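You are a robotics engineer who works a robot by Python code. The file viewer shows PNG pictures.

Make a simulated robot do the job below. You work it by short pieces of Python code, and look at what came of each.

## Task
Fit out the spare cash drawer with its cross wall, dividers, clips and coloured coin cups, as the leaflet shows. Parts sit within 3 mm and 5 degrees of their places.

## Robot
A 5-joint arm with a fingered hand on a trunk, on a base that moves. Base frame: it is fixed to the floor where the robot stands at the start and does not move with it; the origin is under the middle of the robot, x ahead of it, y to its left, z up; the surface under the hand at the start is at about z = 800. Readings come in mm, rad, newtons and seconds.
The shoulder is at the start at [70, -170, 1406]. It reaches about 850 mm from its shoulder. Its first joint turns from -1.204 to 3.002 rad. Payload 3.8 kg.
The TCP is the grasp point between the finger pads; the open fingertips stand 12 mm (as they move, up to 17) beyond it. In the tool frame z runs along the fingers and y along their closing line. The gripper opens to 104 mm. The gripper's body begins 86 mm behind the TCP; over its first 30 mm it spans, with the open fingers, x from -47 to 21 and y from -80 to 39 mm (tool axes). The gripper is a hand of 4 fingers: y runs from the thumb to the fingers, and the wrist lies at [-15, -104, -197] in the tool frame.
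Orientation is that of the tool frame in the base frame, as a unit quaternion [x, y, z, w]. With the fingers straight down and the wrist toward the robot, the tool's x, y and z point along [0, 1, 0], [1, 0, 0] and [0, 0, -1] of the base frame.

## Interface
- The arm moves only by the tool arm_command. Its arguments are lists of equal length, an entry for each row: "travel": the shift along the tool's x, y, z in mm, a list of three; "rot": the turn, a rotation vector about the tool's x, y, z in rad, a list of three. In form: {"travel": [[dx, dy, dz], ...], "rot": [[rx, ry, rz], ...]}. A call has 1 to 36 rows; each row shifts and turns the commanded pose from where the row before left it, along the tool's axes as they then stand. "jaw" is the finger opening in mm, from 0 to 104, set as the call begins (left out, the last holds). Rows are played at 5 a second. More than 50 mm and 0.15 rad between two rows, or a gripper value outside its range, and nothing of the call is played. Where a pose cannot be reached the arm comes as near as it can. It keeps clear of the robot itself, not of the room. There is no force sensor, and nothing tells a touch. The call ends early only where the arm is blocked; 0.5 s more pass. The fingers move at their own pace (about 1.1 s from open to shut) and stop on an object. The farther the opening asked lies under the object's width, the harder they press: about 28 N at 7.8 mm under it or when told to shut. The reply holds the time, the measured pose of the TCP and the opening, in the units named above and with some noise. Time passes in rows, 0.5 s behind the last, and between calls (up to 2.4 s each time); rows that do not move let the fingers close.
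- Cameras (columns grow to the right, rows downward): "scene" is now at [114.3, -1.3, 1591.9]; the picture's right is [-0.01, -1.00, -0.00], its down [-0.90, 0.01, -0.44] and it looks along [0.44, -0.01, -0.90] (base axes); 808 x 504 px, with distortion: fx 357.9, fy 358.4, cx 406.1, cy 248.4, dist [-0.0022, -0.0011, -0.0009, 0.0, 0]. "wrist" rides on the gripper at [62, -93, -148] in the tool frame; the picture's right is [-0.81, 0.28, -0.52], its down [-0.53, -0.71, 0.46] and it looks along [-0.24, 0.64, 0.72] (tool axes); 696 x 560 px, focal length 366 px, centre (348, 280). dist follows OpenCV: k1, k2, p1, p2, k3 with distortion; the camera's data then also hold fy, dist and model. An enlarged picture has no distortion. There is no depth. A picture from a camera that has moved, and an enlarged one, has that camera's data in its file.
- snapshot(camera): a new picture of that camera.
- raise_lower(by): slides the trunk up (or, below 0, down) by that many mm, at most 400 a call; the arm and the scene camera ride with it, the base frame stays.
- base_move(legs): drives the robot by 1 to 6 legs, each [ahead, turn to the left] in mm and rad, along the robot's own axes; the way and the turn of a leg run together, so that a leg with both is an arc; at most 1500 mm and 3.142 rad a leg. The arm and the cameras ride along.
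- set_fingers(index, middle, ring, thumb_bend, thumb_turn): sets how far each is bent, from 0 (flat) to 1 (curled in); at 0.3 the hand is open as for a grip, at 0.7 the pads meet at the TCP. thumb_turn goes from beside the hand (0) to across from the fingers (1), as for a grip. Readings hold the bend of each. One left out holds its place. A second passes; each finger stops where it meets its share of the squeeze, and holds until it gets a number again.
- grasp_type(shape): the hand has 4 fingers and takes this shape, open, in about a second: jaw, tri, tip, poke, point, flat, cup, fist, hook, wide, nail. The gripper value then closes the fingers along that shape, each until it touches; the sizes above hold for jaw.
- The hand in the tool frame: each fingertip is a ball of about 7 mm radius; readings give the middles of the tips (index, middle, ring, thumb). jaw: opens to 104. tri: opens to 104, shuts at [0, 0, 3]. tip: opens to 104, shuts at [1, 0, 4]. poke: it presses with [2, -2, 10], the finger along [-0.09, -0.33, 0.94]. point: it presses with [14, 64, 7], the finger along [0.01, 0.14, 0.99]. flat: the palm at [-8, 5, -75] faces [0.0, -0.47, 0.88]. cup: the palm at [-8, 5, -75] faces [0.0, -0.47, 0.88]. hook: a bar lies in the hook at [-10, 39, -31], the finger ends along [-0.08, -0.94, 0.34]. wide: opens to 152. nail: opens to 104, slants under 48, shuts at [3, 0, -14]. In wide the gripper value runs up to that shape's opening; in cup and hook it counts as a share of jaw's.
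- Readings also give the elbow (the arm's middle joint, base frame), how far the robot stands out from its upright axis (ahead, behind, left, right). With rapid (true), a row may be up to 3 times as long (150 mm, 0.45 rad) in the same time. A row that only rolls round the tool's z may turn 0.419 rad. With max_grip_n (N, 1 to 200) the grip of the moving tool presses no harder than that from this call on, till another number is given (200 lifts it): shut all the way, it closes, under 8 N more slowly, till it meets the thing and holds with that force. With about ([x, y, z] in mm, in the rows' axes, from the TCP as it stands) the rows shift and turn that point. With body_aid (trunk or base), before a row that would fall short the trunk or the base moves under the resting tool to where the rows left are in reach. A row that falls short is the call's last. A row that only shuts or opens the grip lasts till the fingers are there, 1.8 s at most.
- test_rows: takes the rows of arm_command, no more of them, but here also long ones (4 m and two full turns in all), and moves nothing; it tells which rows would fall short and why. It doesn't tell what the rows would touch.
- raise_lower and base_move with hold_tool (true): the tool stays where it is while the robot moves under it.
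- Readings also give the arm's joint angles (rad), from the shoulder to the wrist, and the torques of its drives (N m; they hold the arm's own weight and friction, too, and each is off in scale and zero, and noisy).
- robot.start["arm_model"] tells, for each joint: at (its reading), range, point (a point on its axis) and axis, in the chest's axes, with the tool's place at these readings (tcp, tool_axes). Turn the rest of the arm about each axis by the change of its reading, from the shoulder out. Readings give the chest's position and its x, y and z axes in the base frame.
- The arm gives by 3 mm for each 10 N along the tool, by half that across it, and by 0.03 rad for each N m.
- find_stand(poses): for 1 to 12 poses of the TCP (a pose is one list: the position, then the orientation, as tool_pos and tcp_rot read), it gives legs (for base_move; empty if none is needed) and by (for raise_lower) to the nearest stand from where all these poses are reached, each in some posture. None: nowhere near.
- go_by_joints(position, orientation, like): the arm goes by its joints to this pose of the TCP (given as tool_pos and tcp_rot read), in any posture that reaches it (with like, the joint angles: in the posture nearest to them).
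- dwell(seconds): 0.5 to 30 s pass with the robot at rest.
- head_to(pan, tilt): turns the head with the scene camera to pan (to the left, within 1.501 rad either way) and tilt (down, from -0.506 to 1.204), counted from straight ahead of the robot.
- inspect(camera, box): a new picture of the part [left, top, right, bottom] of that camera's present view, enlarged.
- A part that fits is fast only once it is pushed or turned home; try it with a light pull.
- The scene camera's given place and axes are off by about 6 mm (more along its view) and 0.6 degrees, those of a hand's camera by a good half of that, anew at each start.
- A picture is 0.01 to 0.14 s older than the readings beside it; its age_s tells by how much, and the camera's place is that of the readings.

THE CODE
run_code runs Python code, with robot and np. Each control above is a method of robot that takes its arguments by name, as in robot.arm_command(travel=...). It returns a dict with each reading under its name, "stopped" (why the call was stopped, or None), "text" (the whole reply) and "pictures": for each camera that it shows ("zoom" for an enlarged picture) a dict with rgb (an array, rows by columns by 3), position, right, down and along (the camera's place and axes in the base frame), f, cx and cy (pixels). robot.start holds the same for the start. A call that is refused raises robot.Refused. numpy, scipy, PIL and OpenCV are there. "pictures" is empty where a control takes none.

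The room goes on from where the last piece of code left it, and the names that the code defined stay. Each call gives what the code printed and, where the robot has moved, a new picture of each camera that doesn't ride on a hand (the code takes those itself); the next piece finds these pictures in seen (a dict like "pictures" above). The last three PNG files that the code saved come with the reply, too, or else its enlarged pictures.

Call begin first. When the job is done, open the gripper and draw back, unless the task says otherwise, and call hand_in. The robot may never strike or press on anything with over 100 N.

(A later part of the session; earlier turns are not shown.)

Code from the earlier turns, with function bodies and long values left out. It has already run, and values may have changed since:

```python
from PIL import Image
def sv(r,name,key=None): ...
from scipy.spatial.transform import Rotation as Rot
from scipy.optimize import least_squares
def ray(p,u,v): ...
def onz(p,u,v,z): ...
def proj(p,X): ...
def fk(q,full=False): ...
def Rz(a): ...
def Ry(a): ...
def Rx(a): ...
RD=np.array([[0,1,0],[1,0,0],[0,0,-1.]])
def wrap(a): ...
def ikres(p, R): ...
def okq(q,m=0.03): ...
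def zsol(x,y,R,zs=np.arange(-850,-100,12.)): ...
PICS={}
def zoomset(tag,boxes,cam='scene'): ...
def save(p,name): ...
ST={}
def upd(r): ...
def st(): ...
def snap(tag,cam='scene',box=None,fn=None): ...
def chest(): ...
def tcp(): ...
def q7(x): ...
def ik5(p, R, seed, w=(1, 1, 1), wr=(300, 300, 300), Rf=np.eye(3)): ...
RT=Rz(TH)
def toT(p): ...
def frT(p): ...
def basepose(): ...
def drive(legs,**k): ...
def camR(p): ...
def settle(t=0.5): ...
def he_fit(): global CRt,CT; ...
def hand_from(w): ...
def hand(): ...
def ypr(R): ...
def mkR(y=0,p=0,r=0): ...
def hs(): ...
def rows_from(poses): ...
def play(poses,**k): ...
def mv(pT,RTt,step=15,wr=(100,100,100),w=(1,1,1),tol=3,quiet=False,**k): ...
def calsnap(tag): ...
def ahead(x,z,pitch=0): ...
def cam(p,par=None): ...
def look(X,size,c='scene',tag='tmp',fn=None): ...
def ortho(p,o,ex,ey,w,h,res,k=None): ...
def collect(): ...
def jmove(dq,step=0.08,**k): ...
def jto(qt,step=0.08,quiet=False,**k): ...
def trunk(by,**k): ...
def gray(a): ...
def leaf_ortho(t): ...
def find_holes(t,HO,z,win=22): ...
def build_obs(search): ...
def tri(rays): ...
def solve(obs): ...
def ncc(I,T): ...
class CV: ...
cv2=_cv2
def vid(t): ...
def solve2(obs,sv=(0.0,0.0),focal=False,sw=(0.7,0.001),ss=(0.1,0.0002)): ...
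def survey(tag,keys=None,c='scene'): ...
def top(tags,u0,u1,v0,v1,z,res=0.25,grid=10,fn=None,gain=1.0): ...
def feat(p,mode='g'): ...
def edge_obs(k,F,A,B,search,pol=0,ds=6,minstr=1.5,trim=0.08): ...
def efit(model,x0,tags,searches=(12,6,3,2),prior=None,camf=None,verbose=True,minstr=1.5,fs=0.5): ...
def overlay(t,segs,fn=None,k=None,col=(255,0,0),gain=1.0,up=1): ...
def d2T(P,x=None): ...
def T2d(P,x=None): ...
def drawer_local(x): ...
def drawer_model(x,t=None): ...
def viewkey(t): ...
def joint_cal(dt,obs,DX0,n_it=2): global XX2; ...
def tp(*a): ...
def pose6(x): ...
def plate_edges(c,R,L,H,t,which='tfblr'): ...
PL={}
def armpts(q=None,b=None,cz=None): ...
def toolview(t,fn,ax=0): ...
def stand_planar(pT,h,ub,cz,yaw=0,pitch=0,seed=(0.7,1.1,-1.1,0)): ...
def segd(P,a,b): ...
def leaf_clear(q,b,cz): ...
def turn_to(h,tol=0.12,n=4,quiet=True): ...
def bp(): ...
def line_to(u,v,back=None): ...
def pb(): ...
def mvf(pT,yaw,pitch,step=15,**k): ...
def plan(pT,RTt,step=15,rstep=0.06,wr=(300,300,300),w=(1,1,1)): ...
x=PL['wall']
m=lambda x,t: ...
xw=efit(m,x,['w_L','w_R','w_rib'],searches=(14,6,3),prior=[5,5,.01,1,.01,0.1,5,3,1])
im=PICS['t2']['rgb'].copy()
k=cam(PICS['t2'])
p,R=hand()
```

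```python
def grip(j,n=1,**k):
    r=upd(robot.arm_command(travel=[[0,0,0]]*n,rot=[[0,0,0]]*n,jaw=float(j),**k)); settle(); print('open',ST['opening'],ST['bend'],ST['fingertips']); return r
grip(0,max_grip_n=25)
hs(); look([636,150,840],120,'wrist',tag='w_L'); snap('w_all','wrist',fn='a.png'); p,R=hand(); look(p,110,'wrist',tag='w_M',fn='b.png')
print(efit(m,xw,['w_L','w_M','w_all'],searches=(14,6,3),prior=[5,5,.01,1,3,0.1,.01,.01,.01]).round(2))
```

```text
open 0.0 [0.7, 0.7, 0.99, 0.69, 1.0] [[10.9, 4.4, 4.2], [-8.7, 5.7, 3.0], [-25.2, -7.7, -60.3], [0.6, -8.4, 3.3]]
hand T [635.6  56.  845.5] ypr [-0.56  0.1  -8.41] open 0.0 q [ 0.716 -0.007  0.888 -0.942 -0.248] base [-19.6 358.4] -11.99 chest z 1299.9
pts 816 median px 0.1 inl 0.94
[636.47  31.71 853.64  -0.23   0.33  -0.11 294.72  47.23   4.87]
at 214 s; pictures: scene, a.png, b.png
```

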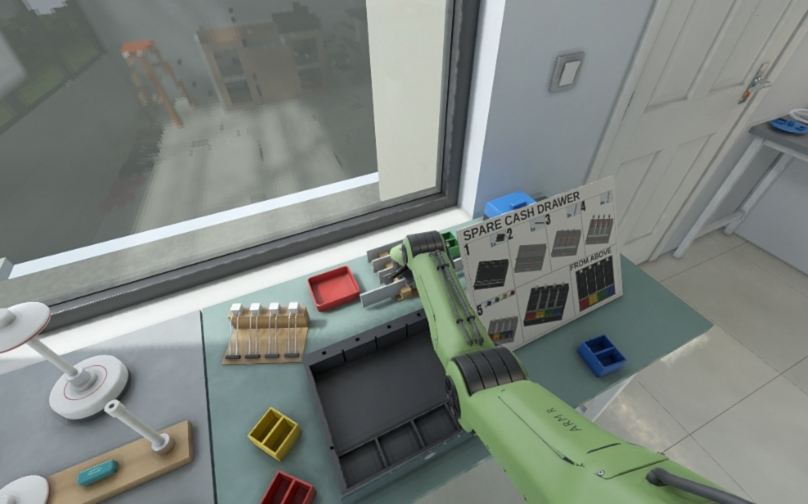

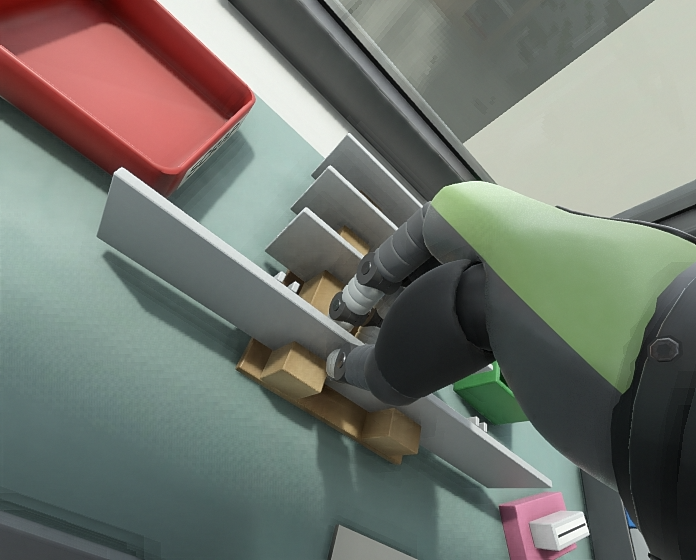

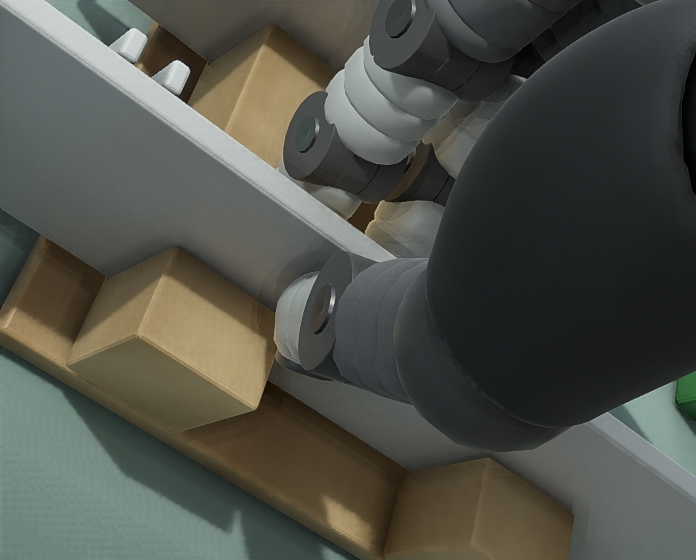

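```python
def rel(d,step=8,**k):
    p,R=hand(); return mv(p+np.array(d,float),R,step=step,**k)
def inhand(x,t):
    "plate pose in the tool frame, from the pose of picture t"
    p,R=hand_from(PICS[t]); p=toT(p); R=RT.T@R; c,Rp=pose6(x); return R.T@(c-p),R.T@Rp
def fromhand(cl,Rl):
    p,R=hand(); return np.r_[p+R@cl,Rot.from_matrix(R@Rl).as_euler('ZYX',degrees=True)]
xw=efit(m,xw,['w_L','w_M','w_all'],searches=(14,6,3),prior=[5,5,.01,1,3,0.1,.01,.01,.01]); IH=inhand(xw,'w_all')
rel([0,0,15],step=4)
snap('w_all','wrist'); x=np.r_[fromhand(*IH),xw[6:]]; overlay('w_all',m(x,0),'a.png')
rel([0,0,45],step=6)
snap('w_all','wrist'); x=np.r_[fromhand(*IH),xw[6:]]; overlay('w_all',m(x,0),'b.png'); print(ST['fingertips'])
```

```text
pts 816 median px 0.1 inl 0.94
 resid [-0. -0. -0.] [ 0. -0.  0.]
hand T [636.4  57.1 860.8] ypr [-0.36  0.08 -8.33] open 0.0 q [ 0.714 -0.007  0.946 -1.    -0.25 ] base [-19.6 358.4] -11.99 chest z 1300.0
 resid [-0. -0. -0.] [ 0.01 -0.    0.01]
hand T [636.   57.4 907.2] ypr [-0.24  0.02 -8.42] open 0.0 q [ 0.724 -0.009  1.086 -1.15  -0.25 ] base [-19.6 358.5] -11.99 chest z 1300.0
[[7.5, 6.3, 3.9], [-8.7, 5.7, 3.0], [-24.7, -5.4, -65.1], [0.5, -7.9, 2.9]]
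at 218 s; pictures: scene, a.png, b.png
```

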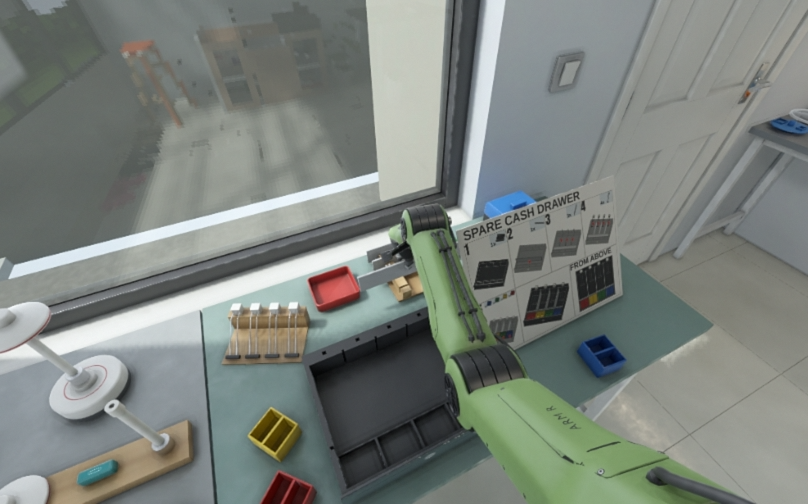

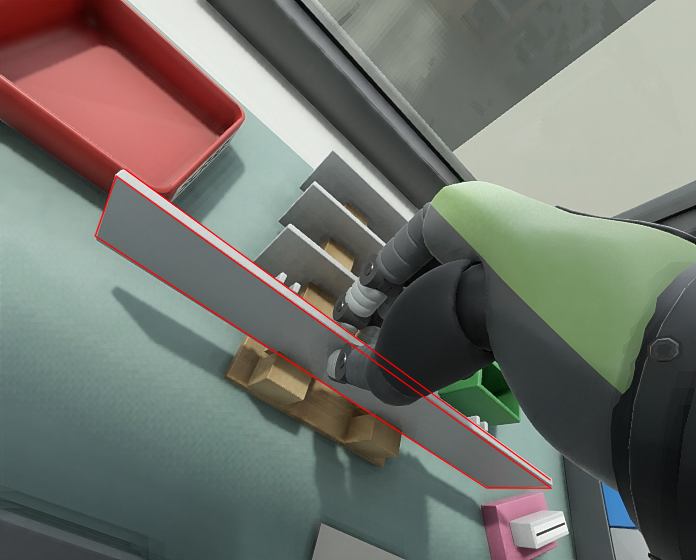

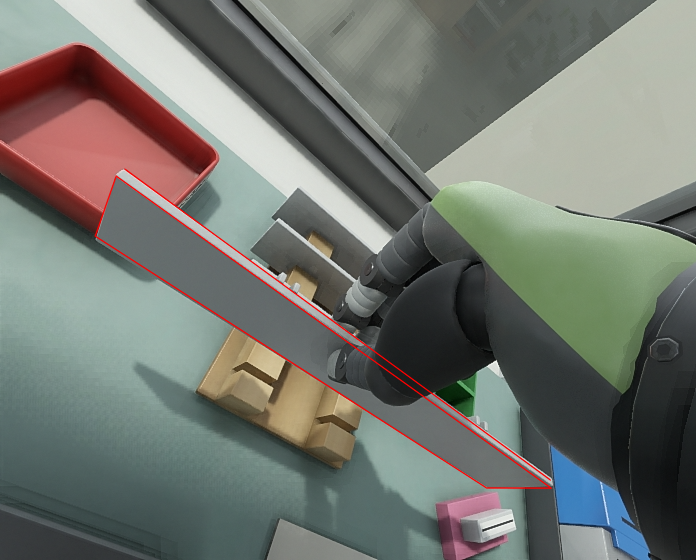

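```python
rel([0,0,60],step=10)
turn_to(8,tol=1,n=1); settle(); hs()
b=basepose(); p,R=hand()
mv(p-Rz(b[2])[:,0]*170,R,step=15)
q,bt,e=stand_planar(np.array([347.5,217,900.]),-12,-130,1300,yaw=-0.2); print(q,bt,e)
snap('w_all','wrist'); x=np.r_[fromhand(*IH),xw[6:]]; overlay('w_all',m(x,0),'a.png')
```

```text
resid [-0. -0. -0.] [ 0.02 -0.    0.01]
hand T [635.3  57.7 965.9] ypr [-0.28  0.05 -8.28] open 0.0 q [ 0.77  -0.009  1.213 -1.323 -0.25 ] base [-19.6 358.5] -11.99 chest z 1300.0
hand T [701.1 301.2 965.8] ypr [19.78  0.07 -8.34] open 0.0 q [ 0.771 -0.009  1.21  -1.321 -0.25 ] base [-19.5 358.5] 8.09 chest z 1300.0
 resid [ 0.  -0.1 -0. ] [0.18 0.03 0.12]
hand T [530.3 277.  968. ] ypr [19.99  0.04 -8.11] open 0.0 q [ 0.321 -0.014  2.021 -1.682 -0.255] base [-19.5 358.3] 8.1 chest z 1300.5
[ 0.184  0.     0.     1.946  0.    -1.468 -0.259] [-130.     486.071   -0.209] 2.2737367544323206e-13
at 227 s; pictures: scene, a.png
```

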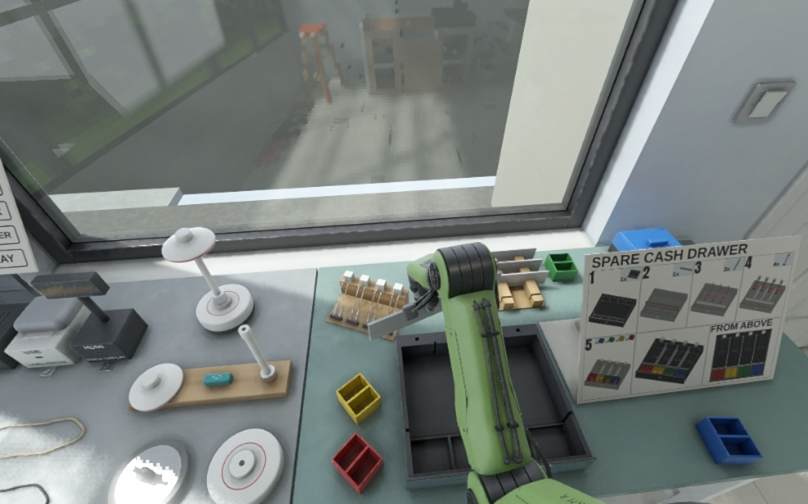

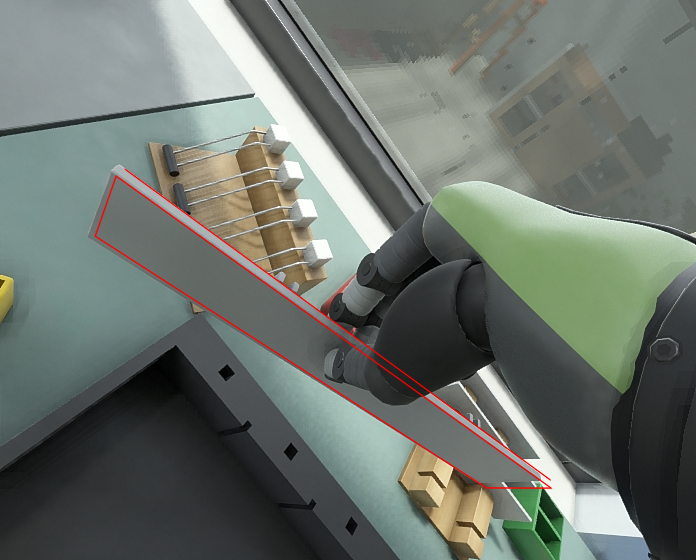

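```python
WD=xw[6:].copy()
def fit_held_plate(dims,IH,which='tfblr',searches=(12,5,2),tags=('w_all',)):
    x0=np.r_[fromhand(*IH)]
    mm=lambda x,t:plate_edges(*pose6(x),*dims,which)
    x=efit(mm,x0,list(tags),searches=searches,prior=[3,3,3,3,3,3]); return x,inhand(x,tags[0])
x,IH=fit_held_plate(WD,IH); print(x.round(2),ST['t'])
upd(robot.arm_command(travel=[[0,0,0]],rot=[[0,0,0]],max_grip_n=200))
trunk(60)
upd(robot.base_move(legs=[[-300,0]])); 
pre=bt[:2]-160*np.array([np.cos(bt[2]),np.sin(bt[2])])
line_to(*pre,back=False); pb(); line_to(*bt[:2],back=False); pb(); turn_to(-12,tol=0.2); settle(); hs()
snap('w_all','wrist'); x,IH=fit_held_plate(WD,IH); print(x.round(2),ST['t']); overlay('w_all',plate_edges(*pose6(x),*WD),'a.png'); print(ST['fingertips'])
```

```text
pts 250 median px 0.11 inl 0.92
[540.3  254.99 975.21  21.8    2.4    2.17] 226.7
base [-288.3  518.8] 81.86
base [-129.2  486.2] -11.65
hand T [ 360.9  220.7 1026.7] ypr [-0.21 -0.01 -8.08] open 0.0 q [ 0.323 -0.014  2.019 -1.682 -0.253] base [-129.2  485.4] -11.95 chest z 1360.3
pts 227 median px 0.25 inl 0.78
[ 362.13  194.6  1034.89    3.86    5.58    7.43] 250.0
[[7.7, 5.4, 4.2], [-9.5, 6.5, 3.5], [-24.7, -5.4, -65.1], [-0.6, -8.1, 2.9]]
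at 250 s; pictures: scene, a.png
```

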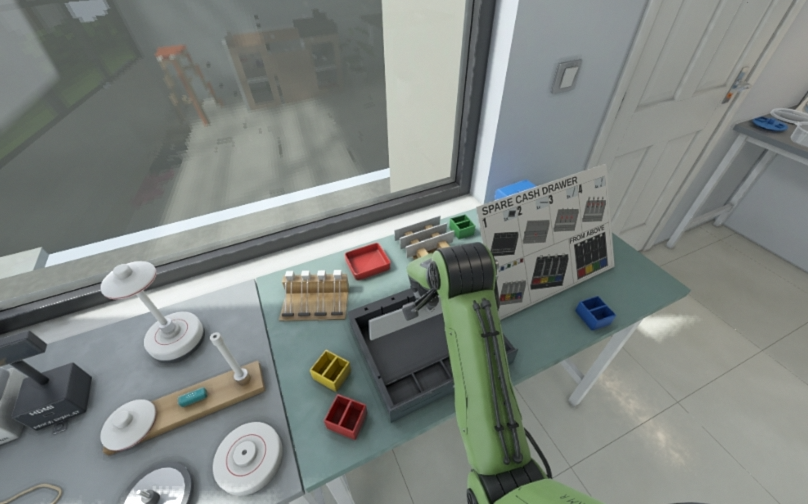

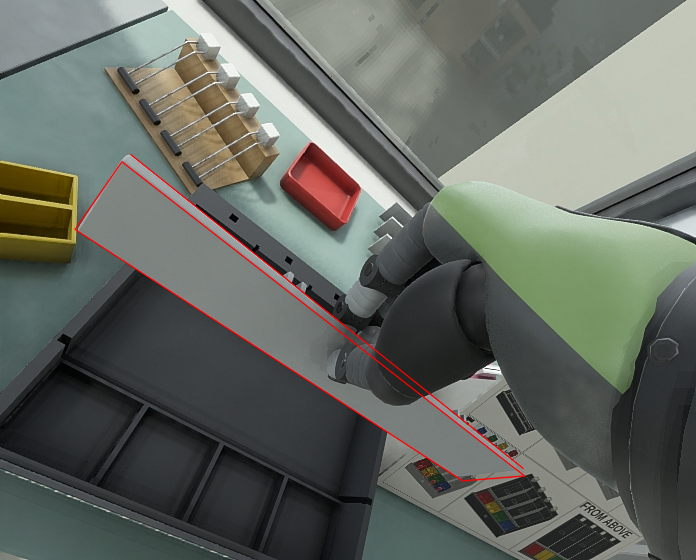

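```python
def plate_views(x,dims,scene=True):
    c,R=pose6(x); L,H,t=dims; tg=[]
    for nm,y,s in(('L',L/2-30,110),('R',-L/2+25,110)):
        if look(c+R@np.array([0,y,-H/2]),s,'wrist',tag='w_'+nm) is not None: tg.append('w_'+nm)
    snap('w_all','wrist'); tg=['w_all']+tg
    if scene and look(c+R@np.array([0,L/2-45,-H/2]),140,'scene',tag='s_L') is not None: tg.append('s_L')
    return tg
def meas_plate(dims,IH,searches=(25,10,4,2),scene=True):
    x=fromhand(*IH); tg=plate_views(x,dims,scene)
    def mm(x,t): return plate_edges(*pose6(x),*dims,{'w_all':'tfblr','w_L':'tfbl','w_R':'tfbr','s_L':'tfbl'}[t])
    x=efit(mm,x,['w_all'],searches=(10,4),prior=[3,3,3,3,3,3],verbose=False)
    x=efit(mm,x,tg,searches=searches[1:],prior=[3,3,3,3,3,3]); return x,inhand(x,'w_all')
x,IH=meas_plate(WD,IH); print(x.round(2),ST['t'])
ims=[overlay(t,plate_edges(*pose6(x),*WD)) for t in('w_L','w_R')]; Image.fromarray(np.hstack(ims)).save('a.png'); overlay('s_L',plate_edges(*pose6(x),*WD),'b.png')
settle(2); x,IH=meas_plate(WD,IH); print(x.round(2),ST['t'])
```

```text
pts 710 median px 0.5 inl 0.65
[ 366.17  197.63 1032.74    2.2     9.6     4.06] 250.0
pts 694 median px 0.51 inl 0.65
[ 366.26  197.69 1032.67    2.16    9.71    4.  ] 252.0
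at 252 s; pictures: scene, a.png, b.png
```

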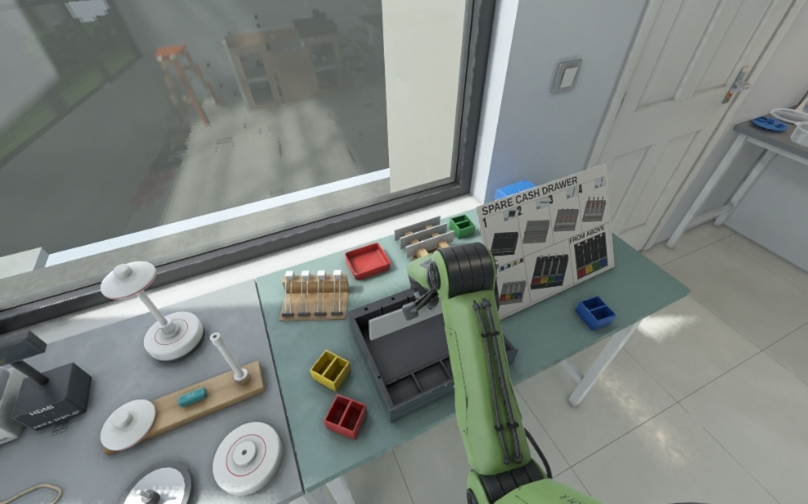

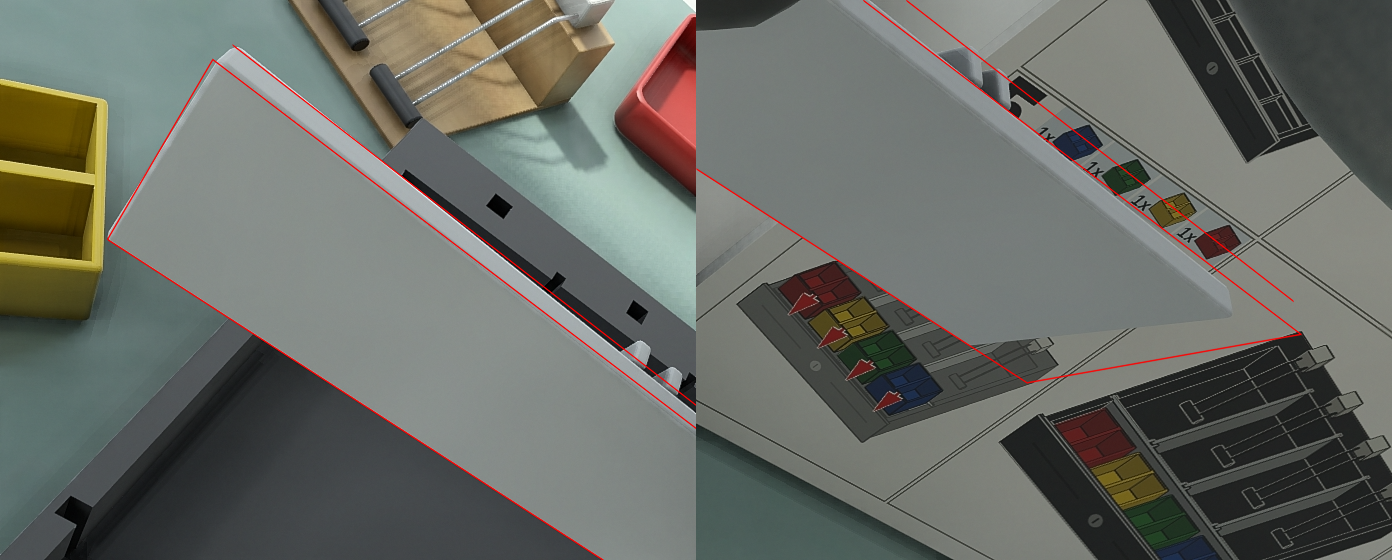

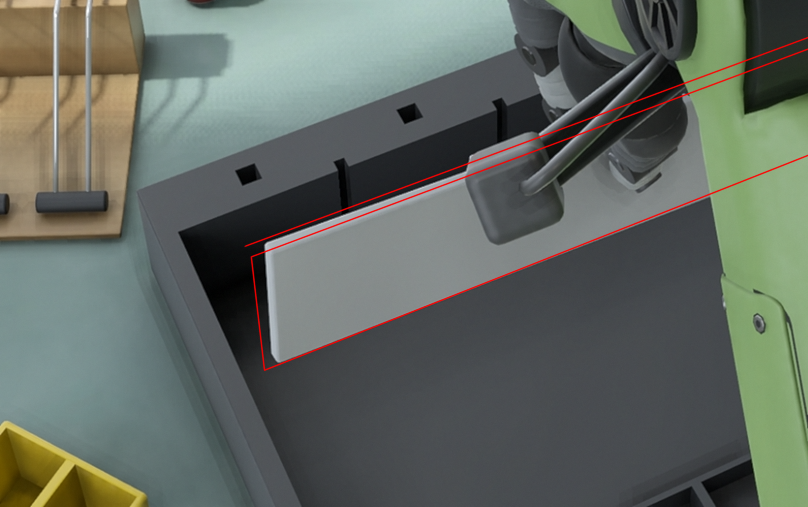

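```python
def score(model,x,tg):
    n=0
    for t in tg:
        k=cam(PICS[t]); F=feat(PICS[t])
        for A,B,pol in model(x,t):
            P=edge_obs(k,F,A,B,3,pol,minstr=3); a,b=proj(k,np.array([A,B])); tt=(b-a)/np.linalg.norm(b-a)
            if len(P): n+=(np.abs((P-a)@np.array([-tt[1],tt[0]]))<1).sum()
    return n
WH={'w_all':'tfblr','w_L':'tfbl','w_R':'tfbr','s_L':'tfbl'}
mm=lambda x,t:plate_edges(*pose6(x),*WD,WH[t]); tg=list(WH)
res=[]
for yaw,pit,rol in[(3.9,5.6,7.4),(4,3,10),(4,8,10),(2,5,9),(5,5,12)]:
    x=efit(mm,[362,194,1034,yaw,pit,rol],tg,searches=(30,15,6,2),prior=[9]*6,verbose=False); res.append((score(mm,x,tg),x)); print(res[-1])
x=max(res,key=lambda r:r[0])[1]
ims=[overlay(t,plate_edges(*pose6(x),*WD)) for t in('w_L','w_R')]; Image.fromarray(np.hstack(ims)).save('a.png'); overlay('s_L',plate_edges(*pose6(x),*WD),'b.png')
```

```text
(np.int64(429), array([ 366.29 ,  197.677, 1032.671,    2.158,    9.747,    4.003]))
(np.int64(522), array([ 365.201,  195.458, 1030.999,    4.165,    6.887,    7.507]))
(np.int64(239), array([ 363.618,  194.936, 1034.976,    3.583,   10.748,    7.825]))
(np.int64(241), array([ 363.533,  194.81 , 1035.071,    3.326,   11.003,    7.526]))
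(np.int64(257), array([ 365.797,  195.08 , 1032.022,    4.823,   10.759,    9.147]))
at 252 s; pictures: a.png, b.png
```

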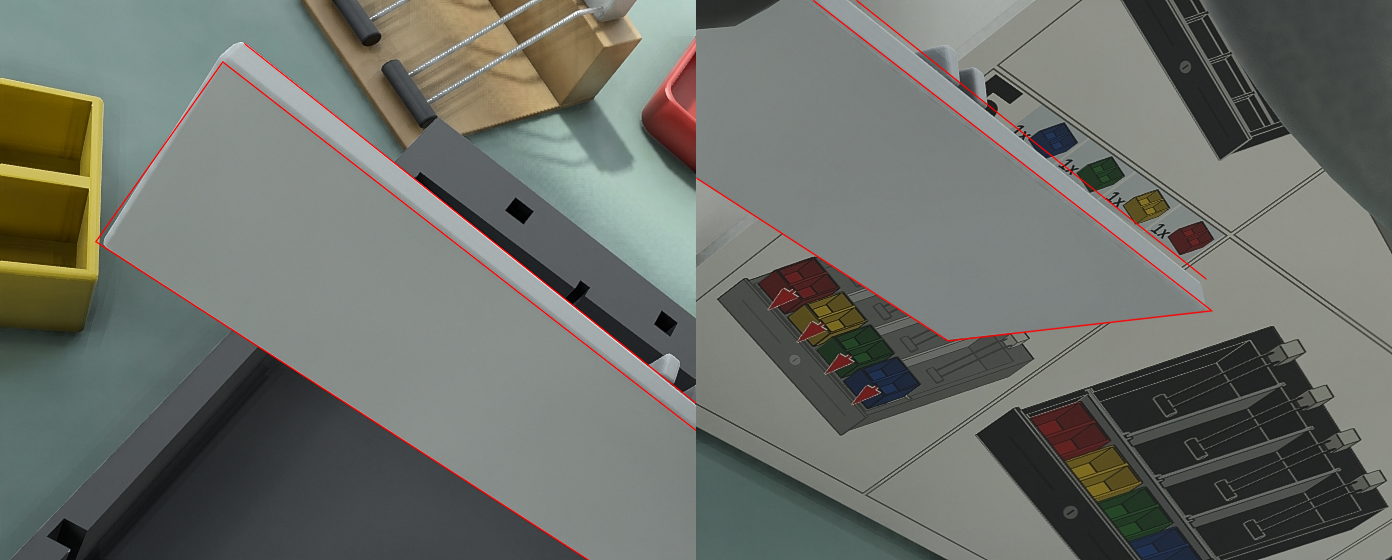

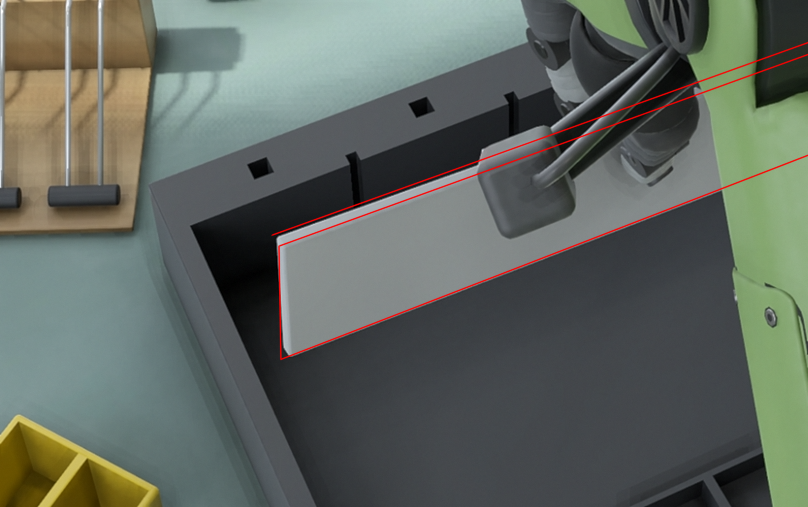

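```python
def ptfit(x0,pts,fun,prior):
    x0=np.array(x0,float); K={t:cam(PICS[t]) for t,_,_,_ in pts}
    s=least_squares(lambda x:np.r_[np.concatenate([proj(K[t],fun(x,l))[0]-(u,v) for t,u,v,l in pts]),(x-x0)/np.array(prior)],x0); print('res',s.fun[:2*len(pts)].round(1)); return s.x
def pcorner(x,l):
    c,R=pose6(x); return c+R@np.array([l[0]*x[8]/2,l[1]*x[6]/2,-l[2]*x[7]])
pts=[('w_L',222,57,(-1,1,0)),('w_L',240,43,(1,1,0)),('w_L',107,246,(-1,1,1)),('w_R',506,310,(-1,-1,0)),('w_R',505,288,(1,-1,0)),('w_R',252,342,(-1,-1,1)),('s_L',282,248,(-1,1,0)),('s_L',277,237,(1,1,0)),('s_L',289,356,(-1,1,1))]
x=ptfit(np.r_[x[:6],WD],pts,pcorner,[20]*6+[1,2,.3]); print(x.round(2))
mm2=lambda x,t:plate_edges(*pose6(x),*x[6:9],WH[t])
x=efit(mm2,x,tg,searches=(4,3,2),prior=[9]*6+[.3,2,.3]); print(x.round(2))
ims=[overlay(t,plate_edges(*pose6(x),*x[6:])) for t in('w_L','w_R')]; Image.fromarray(np.hstack(ims)).save('a.png'); overlay('s_L',plate_edges(*pose6(x),*x[6:]),'b.png')
```

```text
res [ 2.9  5.7  2.2  5.  -7.9 -6.7  3.5  1.3 -0.  -2.3 -1.1  0.4 -1.3 -3.3 -2.  -1.  -6.2 -0.8]
[ 363.55  197.24 1032.18    4.01    7.26    7.5   289.9    45.7     3.87]
pts 855 median px 0.12 inl 0.93
[ 368.1   188.76 1026.7     4.8     6.77    8.56  309.01   49.31    3.91]
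at 252 s; pictures: a.png, b.png
```

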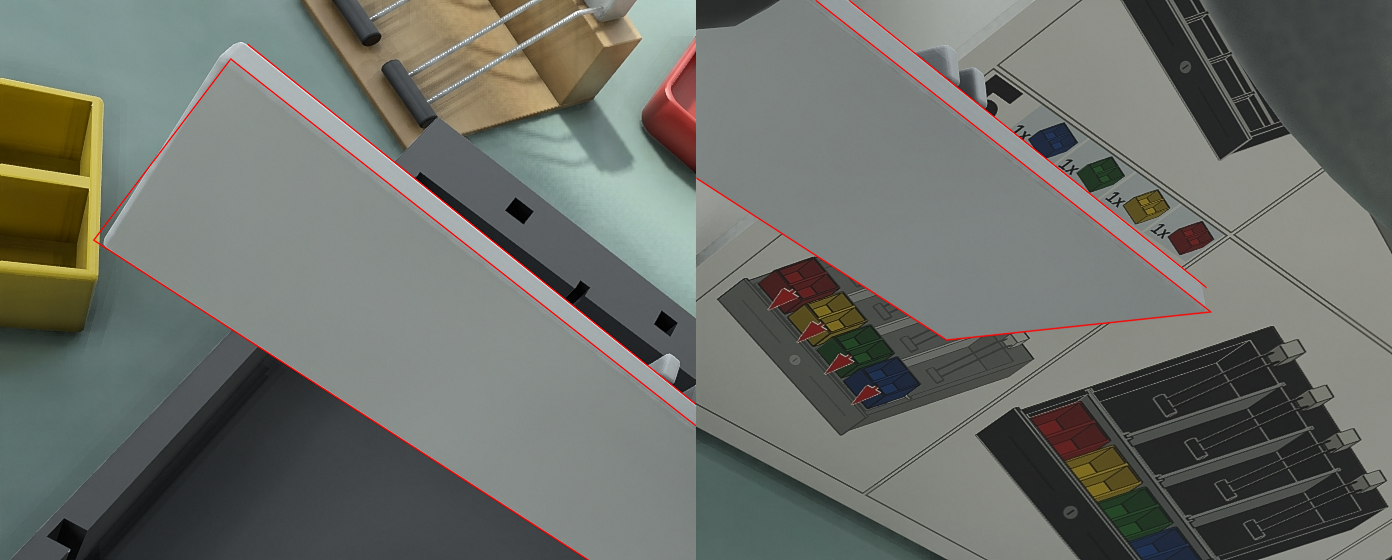

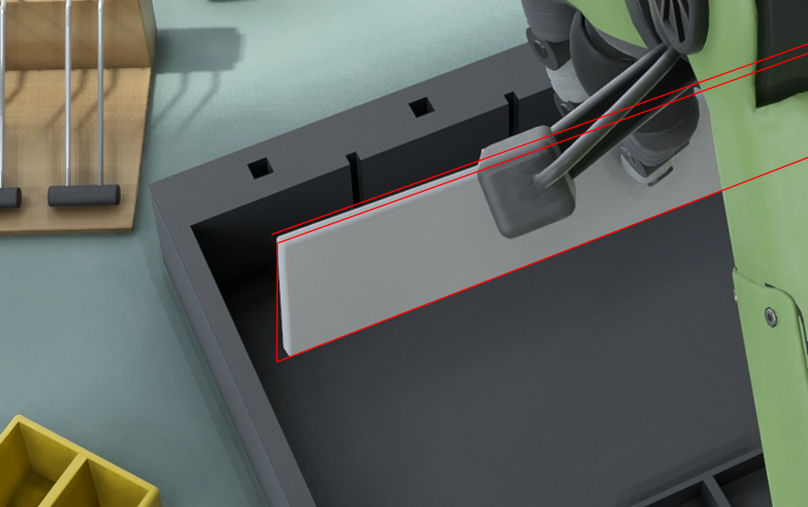

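```python
snap('zL','wrist',box=[50,145,166,238],fn='a.png'); snap('zR','wrist',box=[430,420,546,513],fn='b.png')
c,R=pose6([363.55,197.24,1032.18,4.01,7.26,7.5]); look(c+R@np.array([0,135,-22]),60,'scene',tag='zS',fn='c.png')
```

```text
at 252 s; pictures: a.png, b.png, c.png
```

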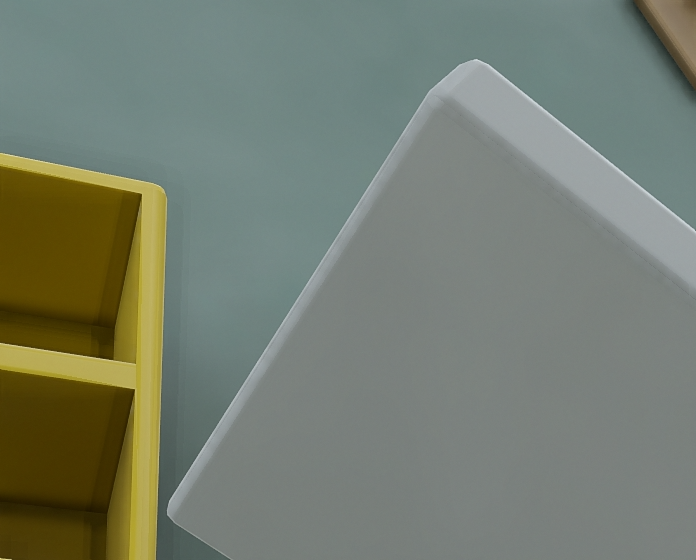

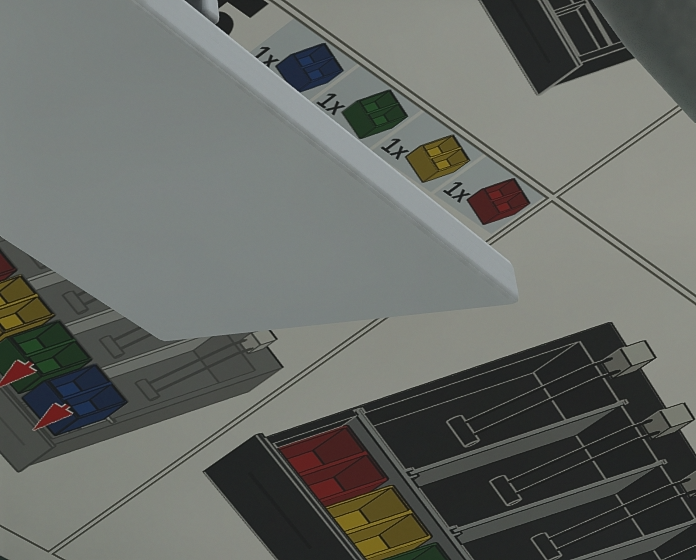

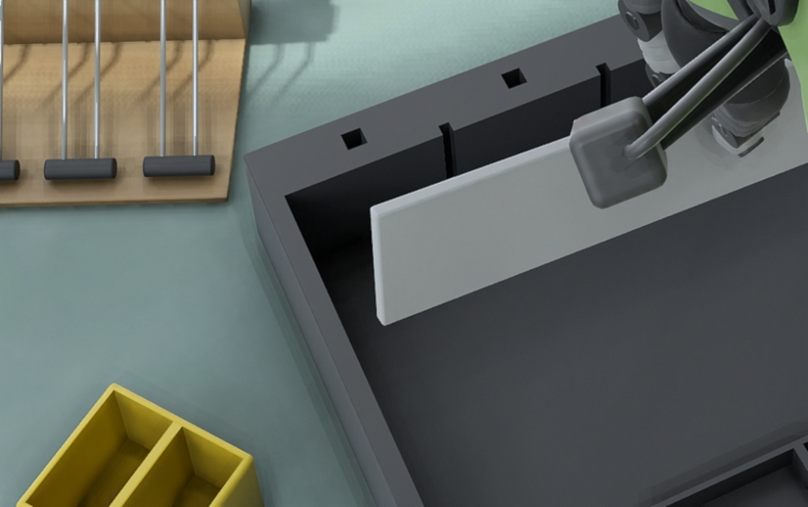

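```python
def box_sil(c,R,lo,hi,eye,r=0.7,taper=0.,fixed=None):
    "outline of a rounded box; returns segments, and the list of the edges used"
    lo=np.array(lo,float)+r; hi=np.array(hi,float)-r; e=R.T@(eye-c); out=[]; used=[]
    for ax in range(3):
        a1,a2=[a for a in range(3) if a!=ax]
        for s1 in(-1,1):
            for s2 in(-1,1):
                P=np.zeros(3); P[a1]=hi[a1] if s1>0 else lo[a1]; P[a2]=hi[a2] if s2>0 else lo[a2]
                v1=(e[a1]-P[a1])*s1>0; v2=(e[a2]-P[a2])*s2>0
                key=(ax,s1,s2)
                if (fixed is None and v1==v2) or (fixed is not None and key not in fixed): continue
                n=np.zeros(3); n[a1]=-(e[a2]-P[a2]); n[a2]=e[a1]-P[a1]; n/=np.linalg.norm(n)
                if n[a1]*s1+n[a2]*s2<0: n=-n
                A=P+n*r; B=A.copy(); A[ax]=lo[ax]; B[ax]=hi[ax]
                for Q in(A,B):
                    if taper: Q[1]-=np.sign(Q[1])*taper*(hi[2]-Q[2])/(hi[2]-lo[2])
                out.append((c+R@A,c+R@B,0)); used.append(key)
    return out,used
def plate_sil(x,dims,eye,fixed=None,taper=0.):
    c,R=pose6(x); L,H,t=dims; return box_sil(c,R,[-t/2,-L/2,-H],[t/2,L/2,0],eye,0.7,taper,fixed)
tg=['w_all','w_L','w_R','zL','zR','s_L','zS']
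x=np.r_[363.55,197.24,1032.18,4.01,7.26,7.5,294.7,46,4.7,0]
EYE={t:cam(PICS[t])['position'] for t in tg}; FX={t:plate_sil(x,x[6:9],EYE[t])[1] for t in tg}
mm3=lambda x,t:plate_sil(x,x[6:9],EYE[t],FX[t],x[9])[0]
x=efit(mm3,x,tg,searches=(16,10,5,2),prior=[9]*6+[.02,2,.05,2]); print(x.round(2))
Image.fromarray(np.hstack([overlay(t,mm3(x,t)) for t in('zL','zR')])).save('a.png'); overlay('zS',mm3(x,'zS'),'b.png',up=2)
```

```text
pts 1041 median px 0.13 inl 0.9
[ 366.29  187.11 1033.41    4.9     7.67    8.51  313.28   56.29   -3.19    2.48]
at 252 s; pictures: a.png, b.png
```

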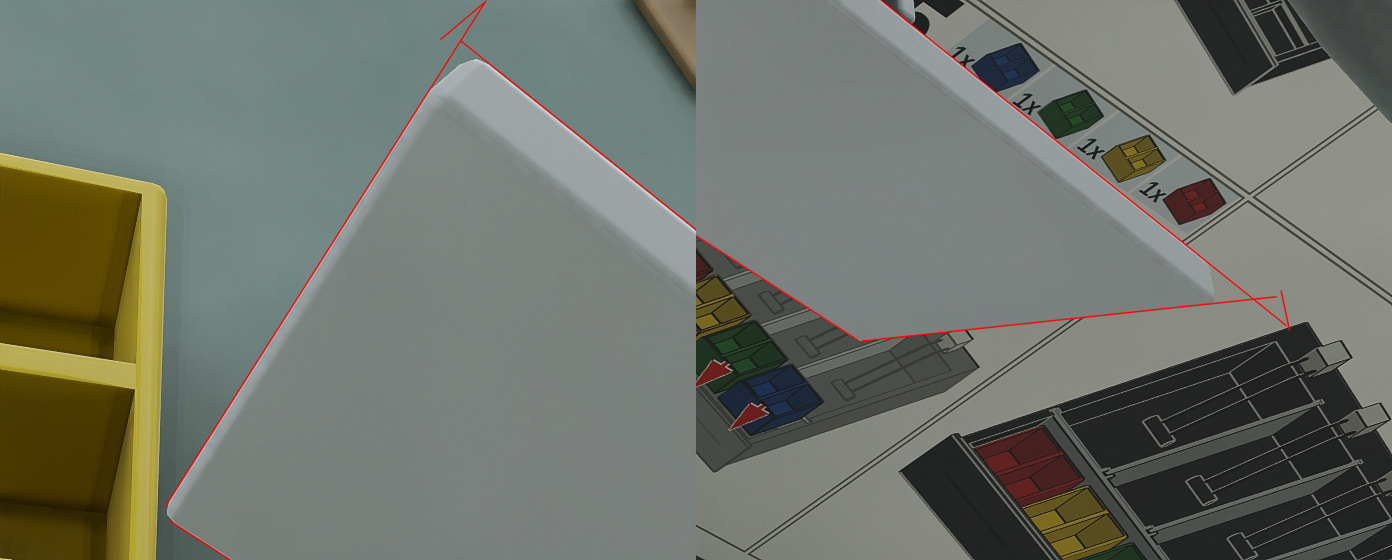

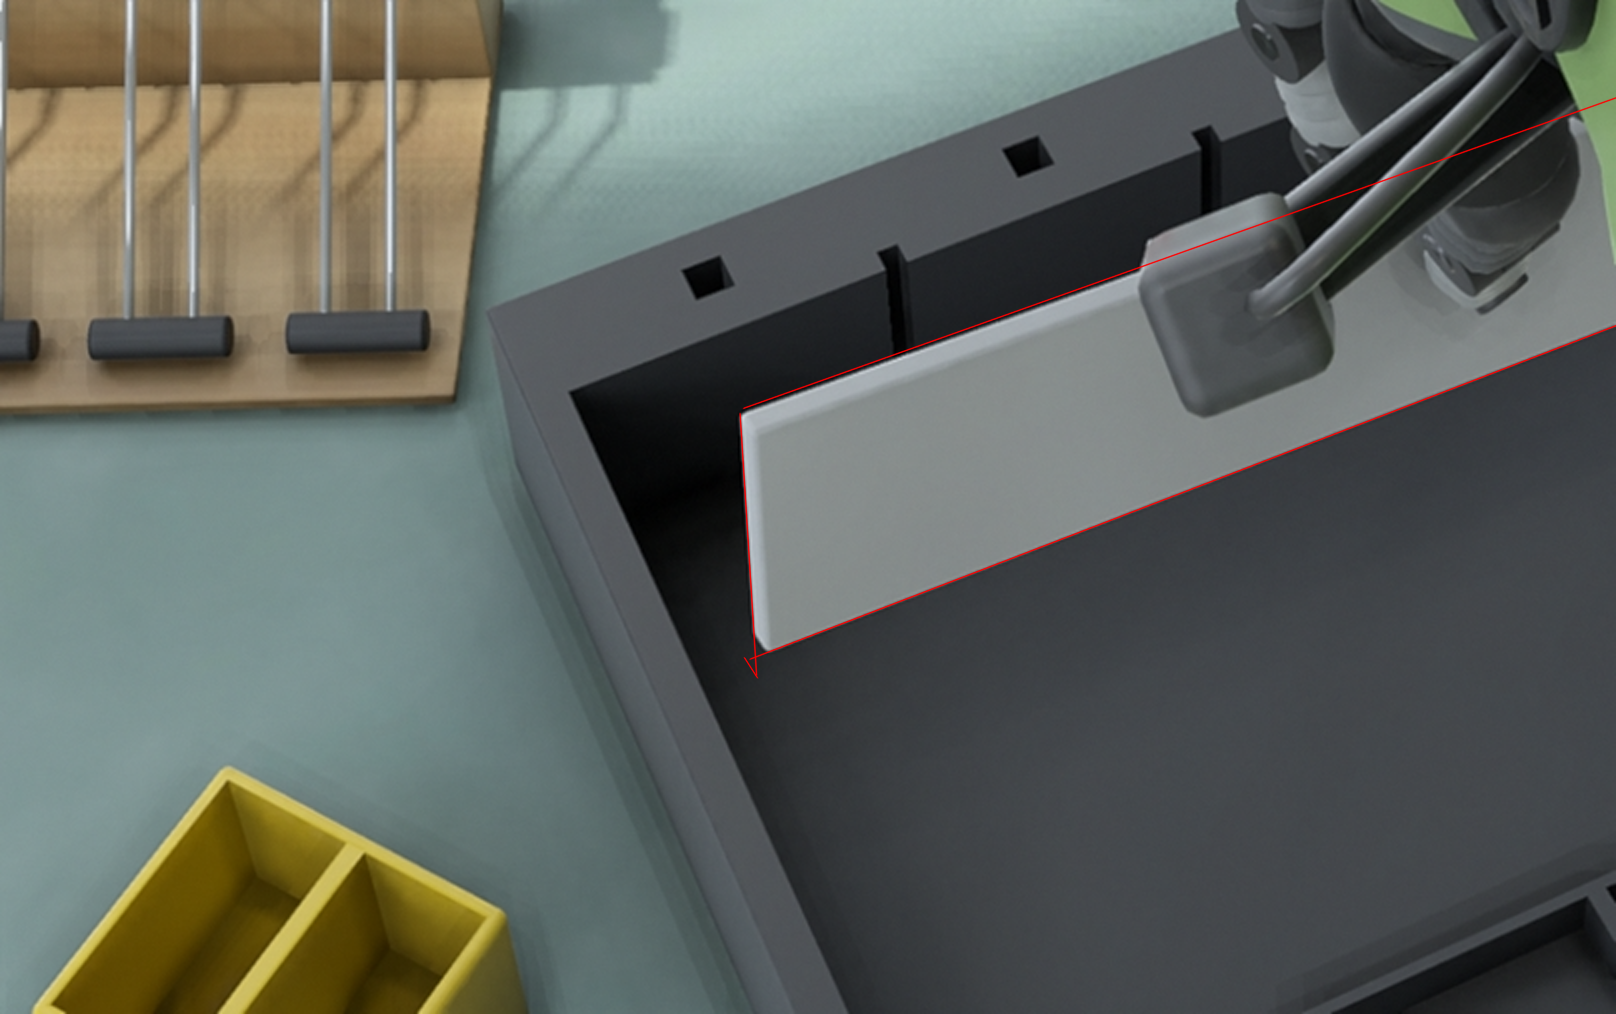

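```python
def efit(model,x0,tags,searches=(12,6,3,2),prior=None,camf=None,verbose=True,minstr=1.5,fs=0.5,xp=None,ret=False):
    x=np.array(x0,float); x00=x.copy() if xp is None else np.array(xp,float); Fs={t:feat(PICS[t]) for t in tags}; K={t:cam(PICS[t]) for t in tags}
    gk=(lambda x,t:K[t]) if camf is None else camf
    for s in searches:
        O={}
        for t in tags:
            k=gk(x,t); L_=[edge_obs(k,Fs[t],np.array(A,float),np.array(B,float),s,pol,minstr=minstr) for A,B,pol in model(x,t)]
            if L_ and sum(map(len,L_)): O[t]=(np.concatenate(L_),np.concatenate([[i]*len(P) for i,P in enumerate(L_)]).astype(int))
        c=max(fs,s/5)
        def raw(x):
            out=[]
            for t in O:
                P,idx=O[t]; uv=proj(gk(x,t),np.array([[A,B] for A,B,_ in model(x,t)],float).reshape(-1,3)).reshape(-1,2,2)[idx]
                tt=uv[:,1]-uv[:,0]; tt/=np.linalg.norm(tt,axis=1)[:,None]
                out.append(((P-uv[:,0])*np.c_[-tt[:,1],tt[:,0]]).sum(1))
            return np.concatenate(out)
        def f(x):
            r=raw(x); r=np.sign(r)*np.sqrt(np.log1p((r/c)**2))*0.5
            return np.r_[r,(x-x00)/np.array(prior,float)] if prior is not None else r
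        x=least_squares(f,x,x_scale='jac',max_nfev=25).x
    r=np.abs(raw(x))
    if verbose: print('pts',len(r),'median px',np.median(r).round(2),'inl',(r<1).mean().round(2))
    return (x,(r<1).sum()) if ret else x
for tap in(0.001,3):
    x=np.r_[363.55,196.,1032.18,4.3,7.26,7.8,294.7,46,4.7,0]
    x=efit(mm3,x,tg,searches=(20,12,6,3,2),prior=[9]*6+[.02,2,.02,tap]); print(x.round(2))
Image.fromarray(np.hstack([overlay(t,mm3(x,t)) for t in('zL','zR')])).save('a.png'); Image.fromarray(overlay('zS',mm3(x,'zS'),up=2)[250:750,600:1400]).save('b.png')
```

```text
pts 793 median px 0.28 inl 0.88
[ 365.27  196.04 1030.79    3.82    6.58    7.49  294.7    49.09    4.7     0.  ]
pts 779 median px 0.12 inl 0.93
[ 363.62  195.33 1032.91    4.79    7.63    8.41  294.7    45.95    4.71    1.93]
at 252 s; pictures: a.png, b.png
```

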